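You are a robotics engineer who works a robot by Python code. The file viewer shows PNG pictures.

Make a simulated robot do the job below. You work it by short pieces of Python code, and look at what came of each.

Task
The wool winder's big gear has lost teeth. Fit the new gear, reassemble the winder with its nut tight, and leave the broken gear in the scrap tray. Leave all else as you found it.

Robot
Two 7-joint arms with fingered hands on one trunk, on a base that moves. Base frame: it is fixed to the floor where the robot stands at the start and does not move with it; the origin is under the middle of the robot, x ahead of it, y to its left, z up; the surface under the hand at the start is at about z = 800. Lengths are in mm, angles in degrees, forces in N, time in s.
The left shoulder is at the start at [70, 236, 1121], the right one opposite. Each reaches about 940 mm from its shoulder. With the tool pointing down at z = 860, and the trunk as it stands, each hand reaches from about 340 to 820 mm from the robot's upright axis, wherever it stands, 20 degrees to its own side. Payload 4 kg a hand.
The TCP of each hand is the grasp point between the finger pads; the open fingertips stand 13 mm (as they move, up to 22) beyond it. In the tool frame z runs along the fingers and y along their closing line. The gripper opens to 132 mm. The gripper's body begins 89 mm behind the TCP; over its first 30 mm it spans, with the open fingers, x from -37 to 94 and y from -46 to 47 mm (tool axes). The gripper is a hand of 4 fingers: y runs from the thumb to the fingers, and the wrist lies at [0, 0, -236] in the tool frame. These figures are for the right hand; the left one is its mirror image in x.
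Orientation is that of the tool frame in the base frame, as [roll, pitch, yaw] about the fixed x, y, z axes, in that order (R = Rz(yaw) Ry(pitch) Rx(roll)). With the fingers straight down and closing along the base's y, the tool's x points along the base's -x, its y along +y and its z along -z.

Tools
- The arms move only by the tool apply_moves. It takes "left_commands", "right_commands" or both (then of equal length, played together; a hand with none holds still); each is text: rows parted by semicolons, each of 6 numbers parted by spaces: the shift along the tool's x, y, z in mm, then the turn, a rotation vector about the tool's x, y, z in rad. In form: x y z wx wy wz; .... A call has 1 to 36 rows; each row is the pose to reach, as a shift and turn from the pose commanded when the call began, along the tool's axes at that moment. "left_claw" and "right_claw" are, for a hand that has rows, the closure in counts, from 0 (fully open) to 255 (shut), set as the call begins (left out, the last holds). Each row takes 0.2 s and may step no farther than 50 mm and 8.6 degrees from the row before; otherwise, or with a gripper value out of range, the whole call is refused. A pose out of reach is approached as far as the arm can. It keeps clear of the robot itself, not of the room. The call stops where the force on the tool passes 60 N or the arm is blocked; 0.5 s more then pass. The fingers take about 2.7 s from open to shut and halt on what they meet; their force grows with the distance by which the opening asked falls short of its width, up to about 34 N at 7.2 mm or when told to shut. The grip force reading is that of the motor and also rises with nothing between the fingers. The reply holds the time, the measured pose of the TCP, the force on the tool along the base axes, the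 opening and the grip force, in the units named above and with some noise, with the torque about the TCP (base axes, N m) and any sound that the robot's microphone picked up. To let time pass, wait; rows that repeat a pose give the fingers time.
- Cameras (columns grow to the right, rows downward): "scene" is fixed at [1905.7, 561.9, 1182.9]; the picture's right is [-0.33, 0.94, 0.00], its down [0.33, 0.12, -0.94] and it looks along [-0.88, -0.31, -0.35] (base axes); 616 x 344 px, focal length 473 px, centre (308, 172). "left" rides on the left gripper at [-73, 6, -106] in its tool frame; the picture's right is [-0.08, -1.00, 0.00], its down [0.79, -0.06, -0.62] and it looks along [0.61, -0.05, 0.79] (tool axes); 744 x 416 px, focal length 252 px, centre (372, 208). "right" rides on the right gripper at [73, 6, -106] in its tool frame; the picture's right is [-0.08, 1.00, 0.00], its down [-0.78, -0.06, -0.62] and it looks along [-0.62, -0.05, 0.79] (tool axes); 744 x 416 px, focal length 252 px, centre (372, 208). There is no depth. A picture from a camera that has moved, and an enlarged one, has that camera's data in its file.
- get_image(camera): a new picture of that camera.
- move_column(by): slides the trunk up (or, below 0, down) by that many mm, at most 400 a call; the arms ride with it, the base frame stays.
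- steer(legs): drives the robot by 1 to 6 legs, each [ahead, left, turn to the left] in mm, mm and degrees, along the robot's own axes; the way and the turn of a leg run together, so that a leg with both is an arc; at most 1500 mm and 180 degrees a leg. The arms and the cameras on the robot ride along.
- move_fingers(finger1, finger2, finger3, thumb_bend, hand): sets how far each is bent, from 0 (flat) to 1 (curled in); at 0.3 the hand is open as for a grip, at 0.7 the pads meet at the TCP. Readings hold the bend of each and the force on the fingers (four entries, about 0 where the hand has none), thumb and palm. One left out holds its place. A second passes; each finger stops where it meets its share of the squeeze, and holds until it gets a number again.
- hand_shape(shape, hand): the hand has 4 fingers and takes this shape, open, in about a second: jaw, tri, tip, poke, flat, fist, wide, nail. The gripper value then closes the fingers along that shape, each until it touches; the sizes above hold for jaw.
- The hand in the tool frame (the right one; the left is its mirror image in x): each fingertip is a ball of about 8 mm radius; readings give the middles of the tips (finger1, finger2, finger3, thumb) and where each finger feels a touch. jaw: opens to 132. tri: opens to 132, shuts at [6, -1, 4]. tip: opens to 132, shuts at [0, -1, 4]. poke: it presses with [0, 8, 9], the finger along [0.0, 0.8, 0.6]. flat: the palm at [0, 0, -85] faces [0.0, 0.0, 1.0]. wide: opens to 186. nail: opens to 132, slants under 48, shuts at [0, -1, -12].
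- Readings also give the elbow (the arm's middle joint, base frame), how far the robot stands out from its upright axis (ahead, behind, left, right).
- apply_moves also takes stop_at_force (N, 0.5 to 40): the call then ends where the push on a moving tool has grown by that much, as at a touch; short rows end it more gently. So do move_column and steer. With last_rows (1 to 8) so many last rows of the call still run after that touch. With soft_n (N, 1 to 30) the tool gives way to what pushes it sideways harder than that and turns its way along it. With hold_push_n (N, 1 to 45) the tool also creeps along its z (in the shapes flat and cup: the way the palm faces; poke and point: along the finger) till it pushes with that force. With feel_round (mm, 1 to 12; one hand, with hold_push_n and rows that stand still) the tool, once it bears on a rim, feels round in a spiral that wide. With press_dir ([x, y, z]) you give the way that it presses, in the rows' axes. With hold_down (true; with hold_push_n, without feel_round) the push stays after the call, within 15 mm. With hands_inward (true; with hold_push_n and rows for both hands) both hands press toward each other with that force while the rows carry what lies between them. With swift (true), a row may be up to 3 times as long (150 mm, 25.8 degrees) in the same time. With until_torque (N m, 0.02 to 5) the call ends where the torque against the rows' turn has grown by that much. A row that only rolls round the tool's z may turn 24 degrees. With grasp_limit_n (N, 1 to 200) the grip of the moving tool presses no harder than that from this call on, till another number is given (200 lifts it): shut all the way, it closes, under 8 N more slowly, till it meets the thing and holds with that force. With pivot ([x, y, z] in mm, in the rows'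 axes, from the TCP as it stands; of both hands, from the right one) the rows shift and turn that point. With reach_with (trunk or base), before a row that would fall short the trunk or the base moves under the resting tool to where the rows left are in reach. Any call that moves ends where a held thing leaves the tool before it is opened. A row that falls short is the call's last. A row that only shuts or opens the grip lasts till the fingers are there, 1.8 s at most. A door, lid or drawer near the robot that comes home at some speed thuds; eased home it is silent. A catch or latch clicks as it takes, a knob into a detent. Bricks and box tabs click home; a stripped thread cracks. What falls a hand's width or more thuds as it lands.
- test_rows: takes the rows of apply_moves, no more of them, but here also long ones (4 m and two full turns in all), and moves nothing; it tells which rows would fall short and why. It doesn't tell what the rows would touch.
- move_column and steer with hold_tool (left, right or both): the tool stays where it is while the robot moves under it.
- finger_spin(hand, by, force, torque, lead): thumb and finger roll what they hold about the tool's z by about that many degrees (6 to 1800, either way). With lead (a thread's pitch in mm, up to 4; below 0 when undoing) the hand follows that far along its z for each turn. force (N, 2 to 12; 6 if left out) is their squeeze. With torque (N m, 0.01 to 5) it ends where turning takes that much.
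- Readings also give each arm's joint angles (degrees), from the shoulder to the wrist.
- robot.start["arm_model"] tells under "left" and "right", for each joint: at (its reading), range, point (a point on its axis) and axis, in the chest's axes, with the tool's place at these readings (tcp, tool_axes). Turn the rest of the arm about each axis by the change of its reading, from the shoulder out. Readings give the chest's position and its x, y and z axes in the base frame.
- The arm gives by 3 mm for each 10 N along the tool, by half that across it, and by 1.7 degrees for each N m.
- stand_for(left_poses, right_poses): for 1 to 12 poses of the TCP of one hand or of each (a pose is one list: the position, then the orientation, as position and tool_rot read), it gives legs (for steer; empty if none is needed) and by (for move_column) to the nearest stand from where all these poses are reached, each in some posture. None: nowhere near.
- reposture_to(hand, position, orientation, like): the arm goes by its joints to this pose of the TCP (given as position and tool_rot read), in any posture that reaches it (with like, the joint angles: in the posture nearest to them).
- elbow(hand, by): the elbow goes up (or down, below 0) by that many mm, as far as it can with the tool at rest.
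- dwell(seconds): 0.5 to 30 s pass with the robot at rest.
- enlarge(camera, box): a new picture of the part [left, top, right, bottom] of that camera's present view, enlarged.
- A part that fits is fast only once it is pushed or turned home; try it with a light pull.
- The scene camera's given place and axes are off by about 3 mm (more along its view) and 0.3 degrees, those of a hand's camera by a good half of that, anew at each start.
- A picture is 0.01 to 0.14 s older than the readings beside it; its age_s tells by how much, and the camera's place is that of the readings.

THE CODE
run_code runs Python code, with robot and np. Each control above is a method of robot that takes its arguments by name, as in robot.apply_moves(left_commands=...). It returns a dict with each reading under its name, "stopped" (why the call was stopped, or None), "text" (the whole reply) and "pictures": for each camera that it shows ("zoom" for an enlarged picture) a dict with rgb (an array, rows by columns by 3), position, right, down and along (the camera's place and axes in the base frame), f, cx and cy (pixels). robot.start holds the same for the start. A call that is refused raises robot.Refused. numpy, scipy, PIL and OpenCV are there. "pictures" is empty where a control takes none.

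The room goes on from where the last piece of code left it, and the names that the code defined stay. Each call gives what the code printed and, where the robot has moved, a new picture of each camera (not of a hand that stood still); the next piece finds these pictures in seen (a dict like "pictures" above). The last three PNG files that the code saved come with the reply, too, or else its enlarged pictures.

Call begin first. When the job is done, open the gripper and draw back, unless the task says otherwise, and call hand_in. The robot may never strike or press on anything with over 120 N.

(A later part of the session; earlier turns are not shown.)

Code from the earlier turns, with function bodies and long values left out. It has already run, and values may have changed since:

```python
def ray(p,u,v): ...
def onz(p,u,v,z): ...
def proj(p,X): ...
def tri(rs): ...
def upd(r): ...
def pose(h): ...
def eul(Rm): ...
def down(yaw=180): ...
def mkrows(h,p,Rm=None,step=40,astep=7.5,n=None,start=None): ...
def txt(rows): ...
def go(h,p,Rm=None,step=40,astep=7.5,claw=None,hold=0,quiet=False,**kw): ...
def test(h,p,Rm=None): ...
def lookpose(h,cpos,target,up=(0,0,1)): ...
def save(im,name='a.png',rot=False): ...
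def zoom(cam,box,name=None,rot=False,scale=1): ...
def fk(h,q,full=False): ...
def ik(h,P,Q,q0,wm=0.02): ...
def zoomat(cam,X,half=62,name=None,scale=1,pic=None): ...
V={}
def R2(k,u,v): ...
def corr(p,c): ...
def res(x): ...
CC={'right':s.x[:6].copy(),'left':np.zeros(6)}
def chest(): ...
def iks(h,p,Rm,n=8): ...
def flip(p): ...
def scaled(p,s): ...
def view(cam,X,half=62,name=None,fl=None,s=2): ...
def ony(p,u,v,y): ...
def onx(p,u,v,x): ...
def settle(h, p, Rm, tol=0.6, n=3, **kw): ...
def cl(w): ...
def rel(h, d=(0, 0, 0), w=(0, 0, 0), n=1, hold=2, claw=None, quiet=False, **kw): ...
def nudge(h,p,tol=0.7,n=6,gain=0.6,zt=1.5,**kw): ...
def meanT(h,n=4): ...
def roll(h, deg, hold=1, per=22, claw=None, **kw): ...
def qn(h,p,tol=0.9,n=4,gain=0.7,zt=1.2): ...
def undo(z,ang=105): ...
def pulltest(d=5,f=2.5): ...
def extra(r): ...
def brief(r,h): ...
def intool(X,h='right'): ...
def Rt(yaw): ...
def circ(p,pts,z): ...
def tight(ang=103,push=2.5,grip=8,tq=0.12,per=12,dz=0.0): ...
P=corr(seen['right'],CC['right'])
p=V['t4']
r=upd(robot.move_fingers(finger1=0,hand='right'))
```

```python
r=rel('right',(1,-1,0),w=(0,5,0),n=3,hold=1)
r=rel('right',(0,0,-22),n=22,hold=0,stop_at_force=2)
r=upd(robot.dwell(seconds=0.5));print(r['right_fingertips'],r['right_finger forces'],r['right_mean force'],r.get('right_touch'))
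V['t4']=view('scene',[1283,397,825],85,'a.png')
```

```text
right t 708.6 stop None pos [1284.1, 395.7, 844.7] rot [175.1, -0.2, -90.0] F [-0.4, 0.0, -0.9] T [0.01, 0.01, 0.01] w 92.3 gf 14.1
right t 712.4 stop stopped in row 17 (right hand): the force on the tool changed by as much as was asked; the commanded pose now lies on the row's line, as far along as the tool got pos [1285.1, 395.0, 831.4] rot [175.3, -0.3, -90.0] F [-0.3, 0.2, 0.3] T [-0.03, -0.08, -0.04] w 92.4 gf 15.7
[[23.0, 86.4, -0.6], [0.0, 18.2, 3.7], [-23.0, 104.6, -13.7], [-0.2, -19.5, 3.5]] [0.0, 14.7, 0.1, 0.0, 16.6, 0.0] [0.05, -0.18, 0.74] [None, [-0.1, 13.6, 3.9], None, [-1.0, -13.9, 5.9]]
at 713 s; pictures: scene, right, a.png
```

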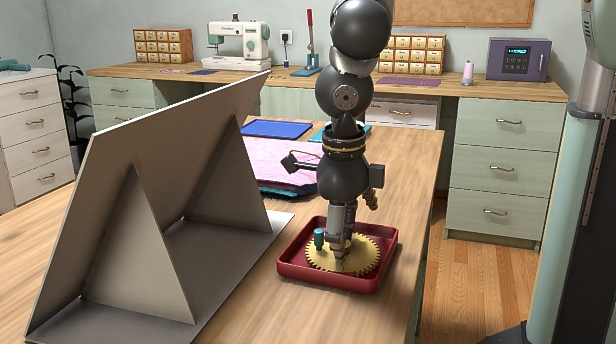

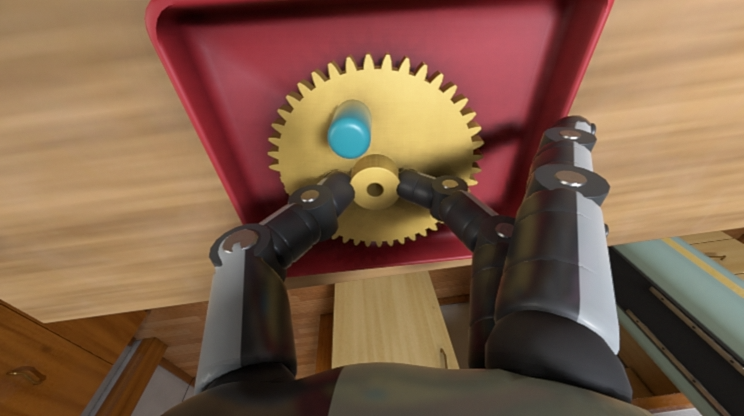

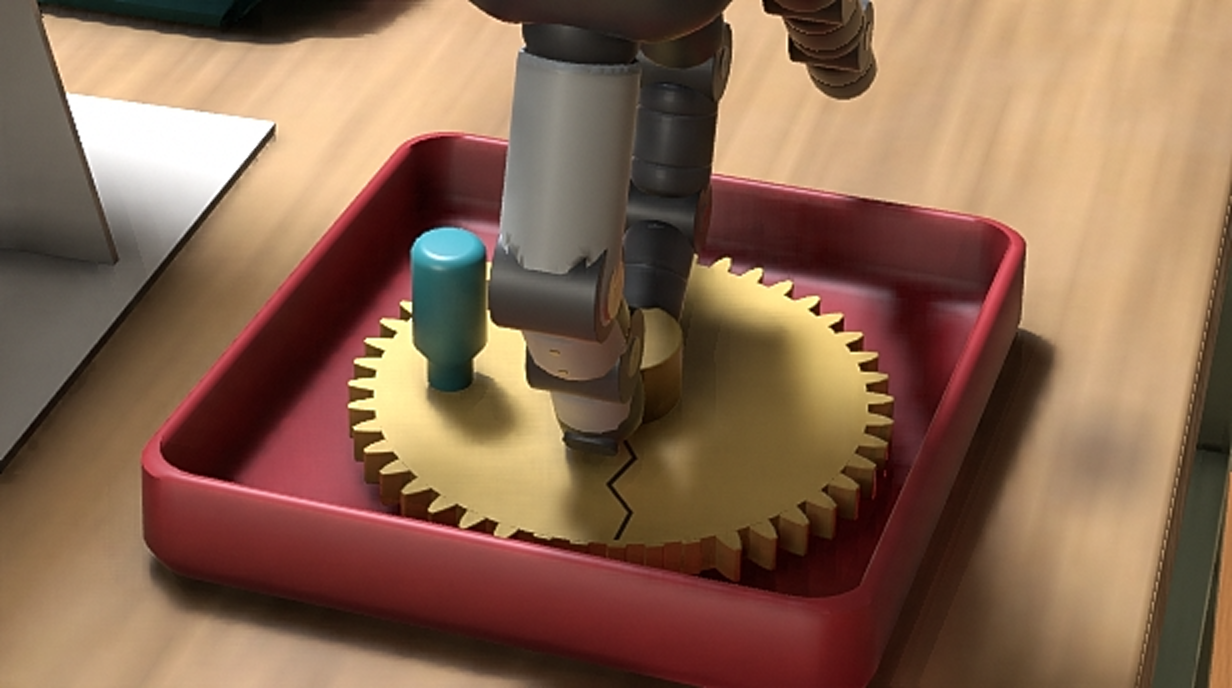

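```python
r=upd(robot.move_fingers(finger2=0.57,thumb_bend=0.57,hand='right'));brief(r,'right');print(r['right_fingertips'],r['right_finger forces']);print([l for l in r['text'].split('\n')][-4:])
r=upd(robot.dwell(seconds=1));print(r['right_fingertips'],r['right_finger forces'],r['right_mean force'])
if max(r['right_finger forces'])<0.6:
    r=rel('right',(0,0,30),n=6,stop_at_force=3)
    r=go('right',[1275,420,960],down(-90),step=20,hold=2)
V['t4']=view('scene',[1283,397,825],85,'a.png')
```

```text
right t 713.8 stop None pos [1286.0, 395.0, 831.2] rot [175.1, -0.2, -90.0] F [1.0, 0.0, -0.8] T [0.0, 0.0, -0.01] w 106.1 gf 0.1
[[23.0, 86.4, -0.6], [0.1, 29.2, 5.0], [-23.0, 104.6, -13.7], [0.2, -33.2, 3.0]] [0.1, 0.1, 0.0, 0.0, 0.0, 0.0]
['robot x, y, heading: [754.0, 890.2, -0.6]', 'stands out: [612.0, 288.0, 556.0, 586.0]', 'chest position: [757.2, 886.7, 1236.4]', 'chest axes: [[0.9999, -0.0113, -0.0034], [0.0113, 0.9999, 0.0005], [0.0034, -0.0005, 1.0]]']
[[23.0, 86.4, -0.6], [0.3, 30.7, 6.0], [-23.0, 104.6, -13.7], [-0.4, -32.2, 4.8]] [0.0, 0.0, 0.0, 0.1, 0.0, 0.0] [-0.28, 0.23, -0.01]
right t 716.6 stop None pos [1286.9, 394.2, 861.3] rot [175.1, -0.2, -90.0] F [0.4, -0.6, 0.1] T [0.0, 0.0, 0.01] w 106.7 gf 0.0
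right t 718.4 stop None pos [1273.2, 419.9, 959.7] rot [179.7, 0.5, -89.9] F [-0.5, 0.7, -0.8] T [0.0, -0.01, 0.03] w 106.7 gf 0.0
at 718 s; pictures: scene, right, a.png
```

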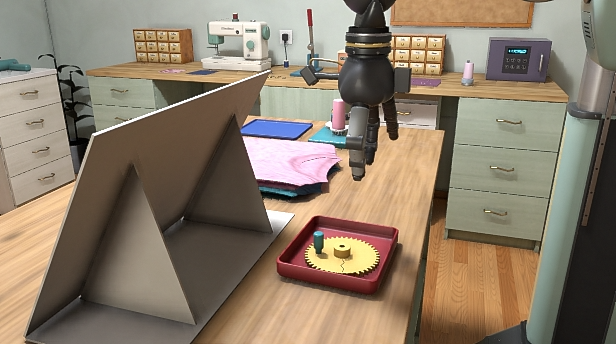

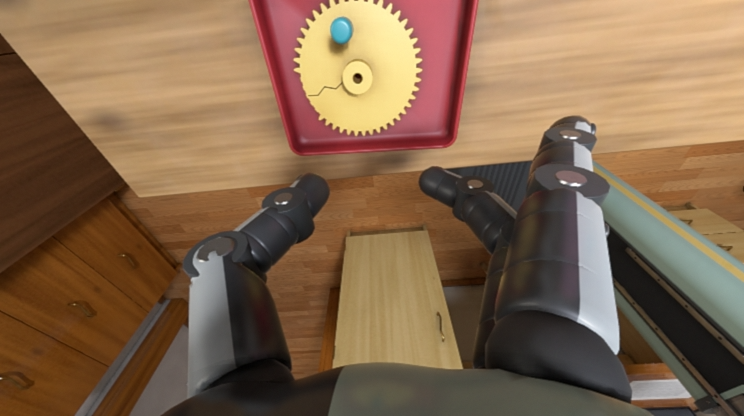

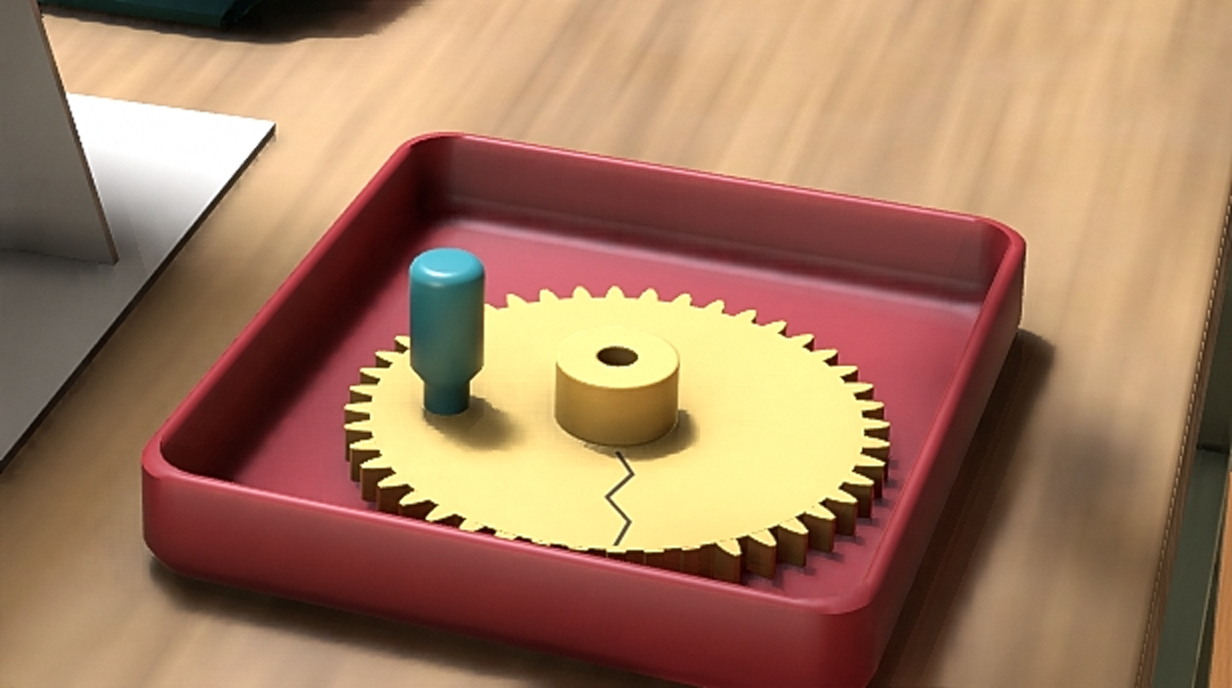

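```python
r=go('right',[1270,580,1020],down(-150),step=30)
r=upd(robot.hand_shape(shape='jaw',hand='right'))
r=upd(robot.steer(legs=[[-690,0,0.6]]));brief(r,'right');print(r['robot x, y, heading'])
r=go('right',[600,520,1000],down(100),step=30,hold=2)
V['f1']=view('right',[630,208,850],75,'a.png',fl=True)
V['f2']=view('scene',[610,150,850],70,'b.png')
```

```text
right t 720.7 stop None pos [1269.2, 581.8, 1019.7] rot [-179.5, -0.2, -150.2] F [-0.4, 0.4, 0.2] T [0.0, -0.03, 0.03] w 106.7 gf 0.0
right t 725.4 stop None pos [585.0, 589.1, 1017.4] rot [-179.6, 0.0, -150.0] F [-0.1, -0.7, -0.5] T [-0.01, 0.01, 0.01] w 131.8 gf 0.1
[65.1, 891.9, -0.4]
right t 728.9 stop None pos [597.5, 522.0, 1001.4] rot [179.7, -0.2, 99.9] F [0.4, 0.8, 0.0] T [0.01, 0.02, -0.02] w 131.8 gf 0.1
at 729 s; pictures: scene, right, left, a.png, b.png
```

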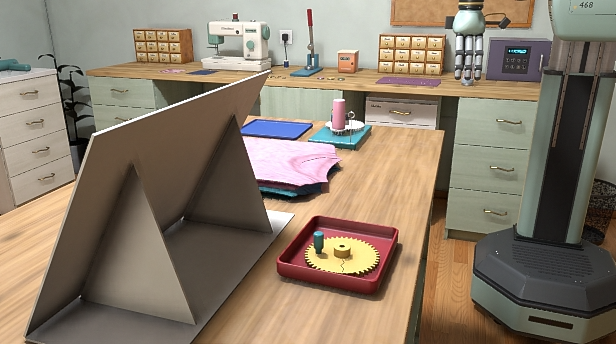

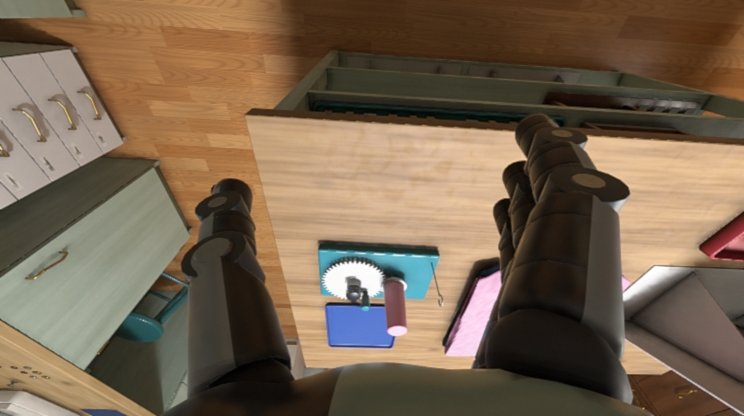

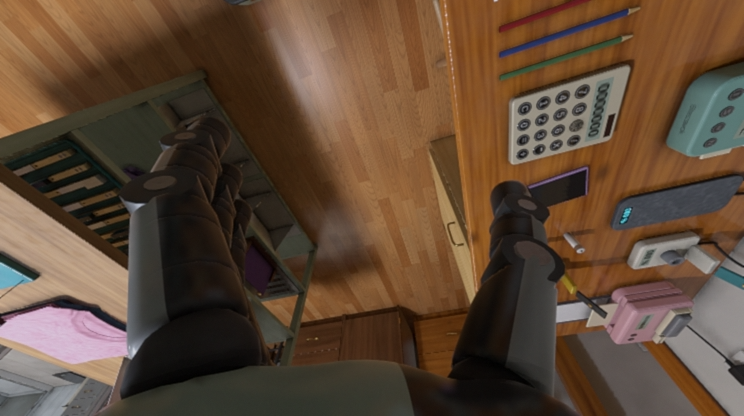

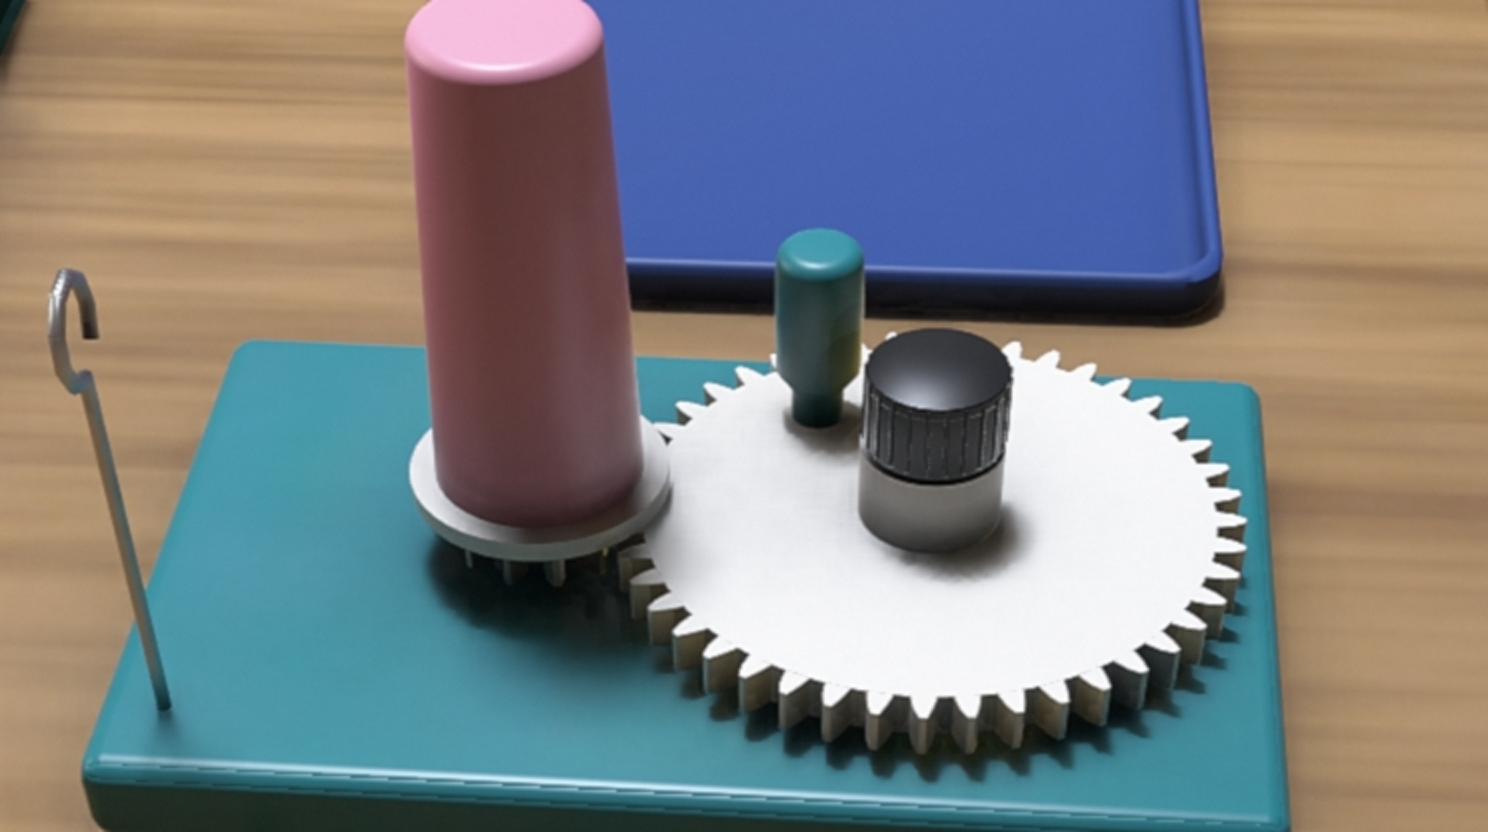

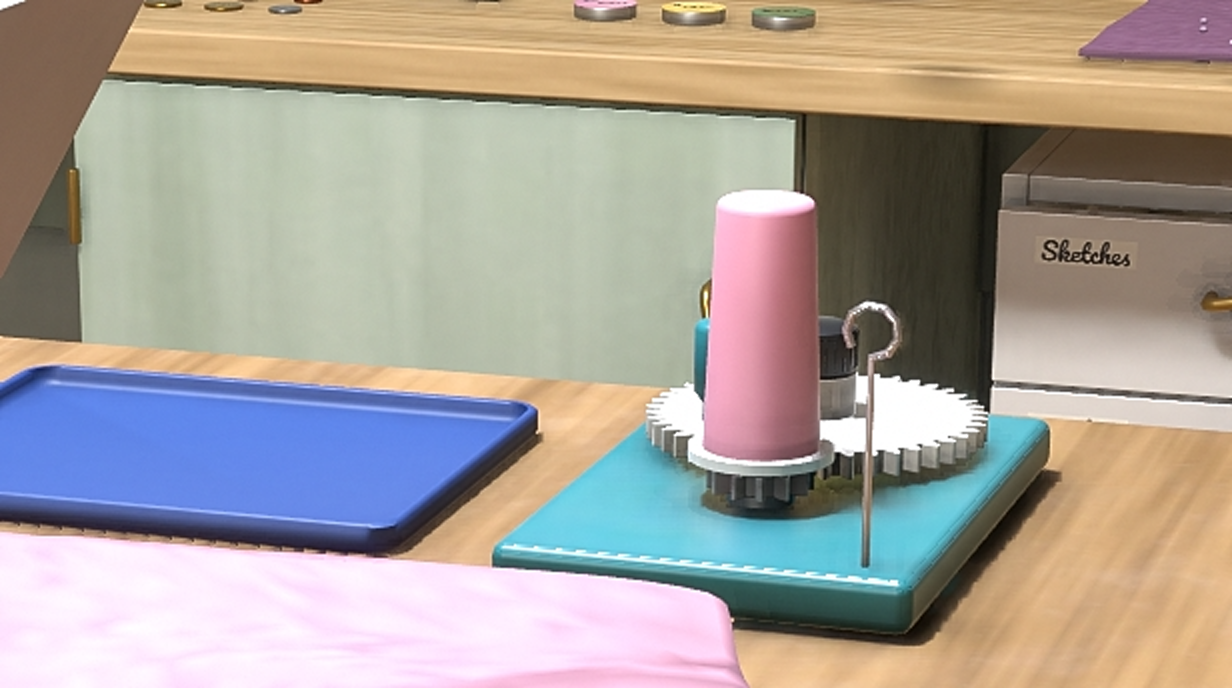

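Request:
hand_in()

```text
Handed in.
```

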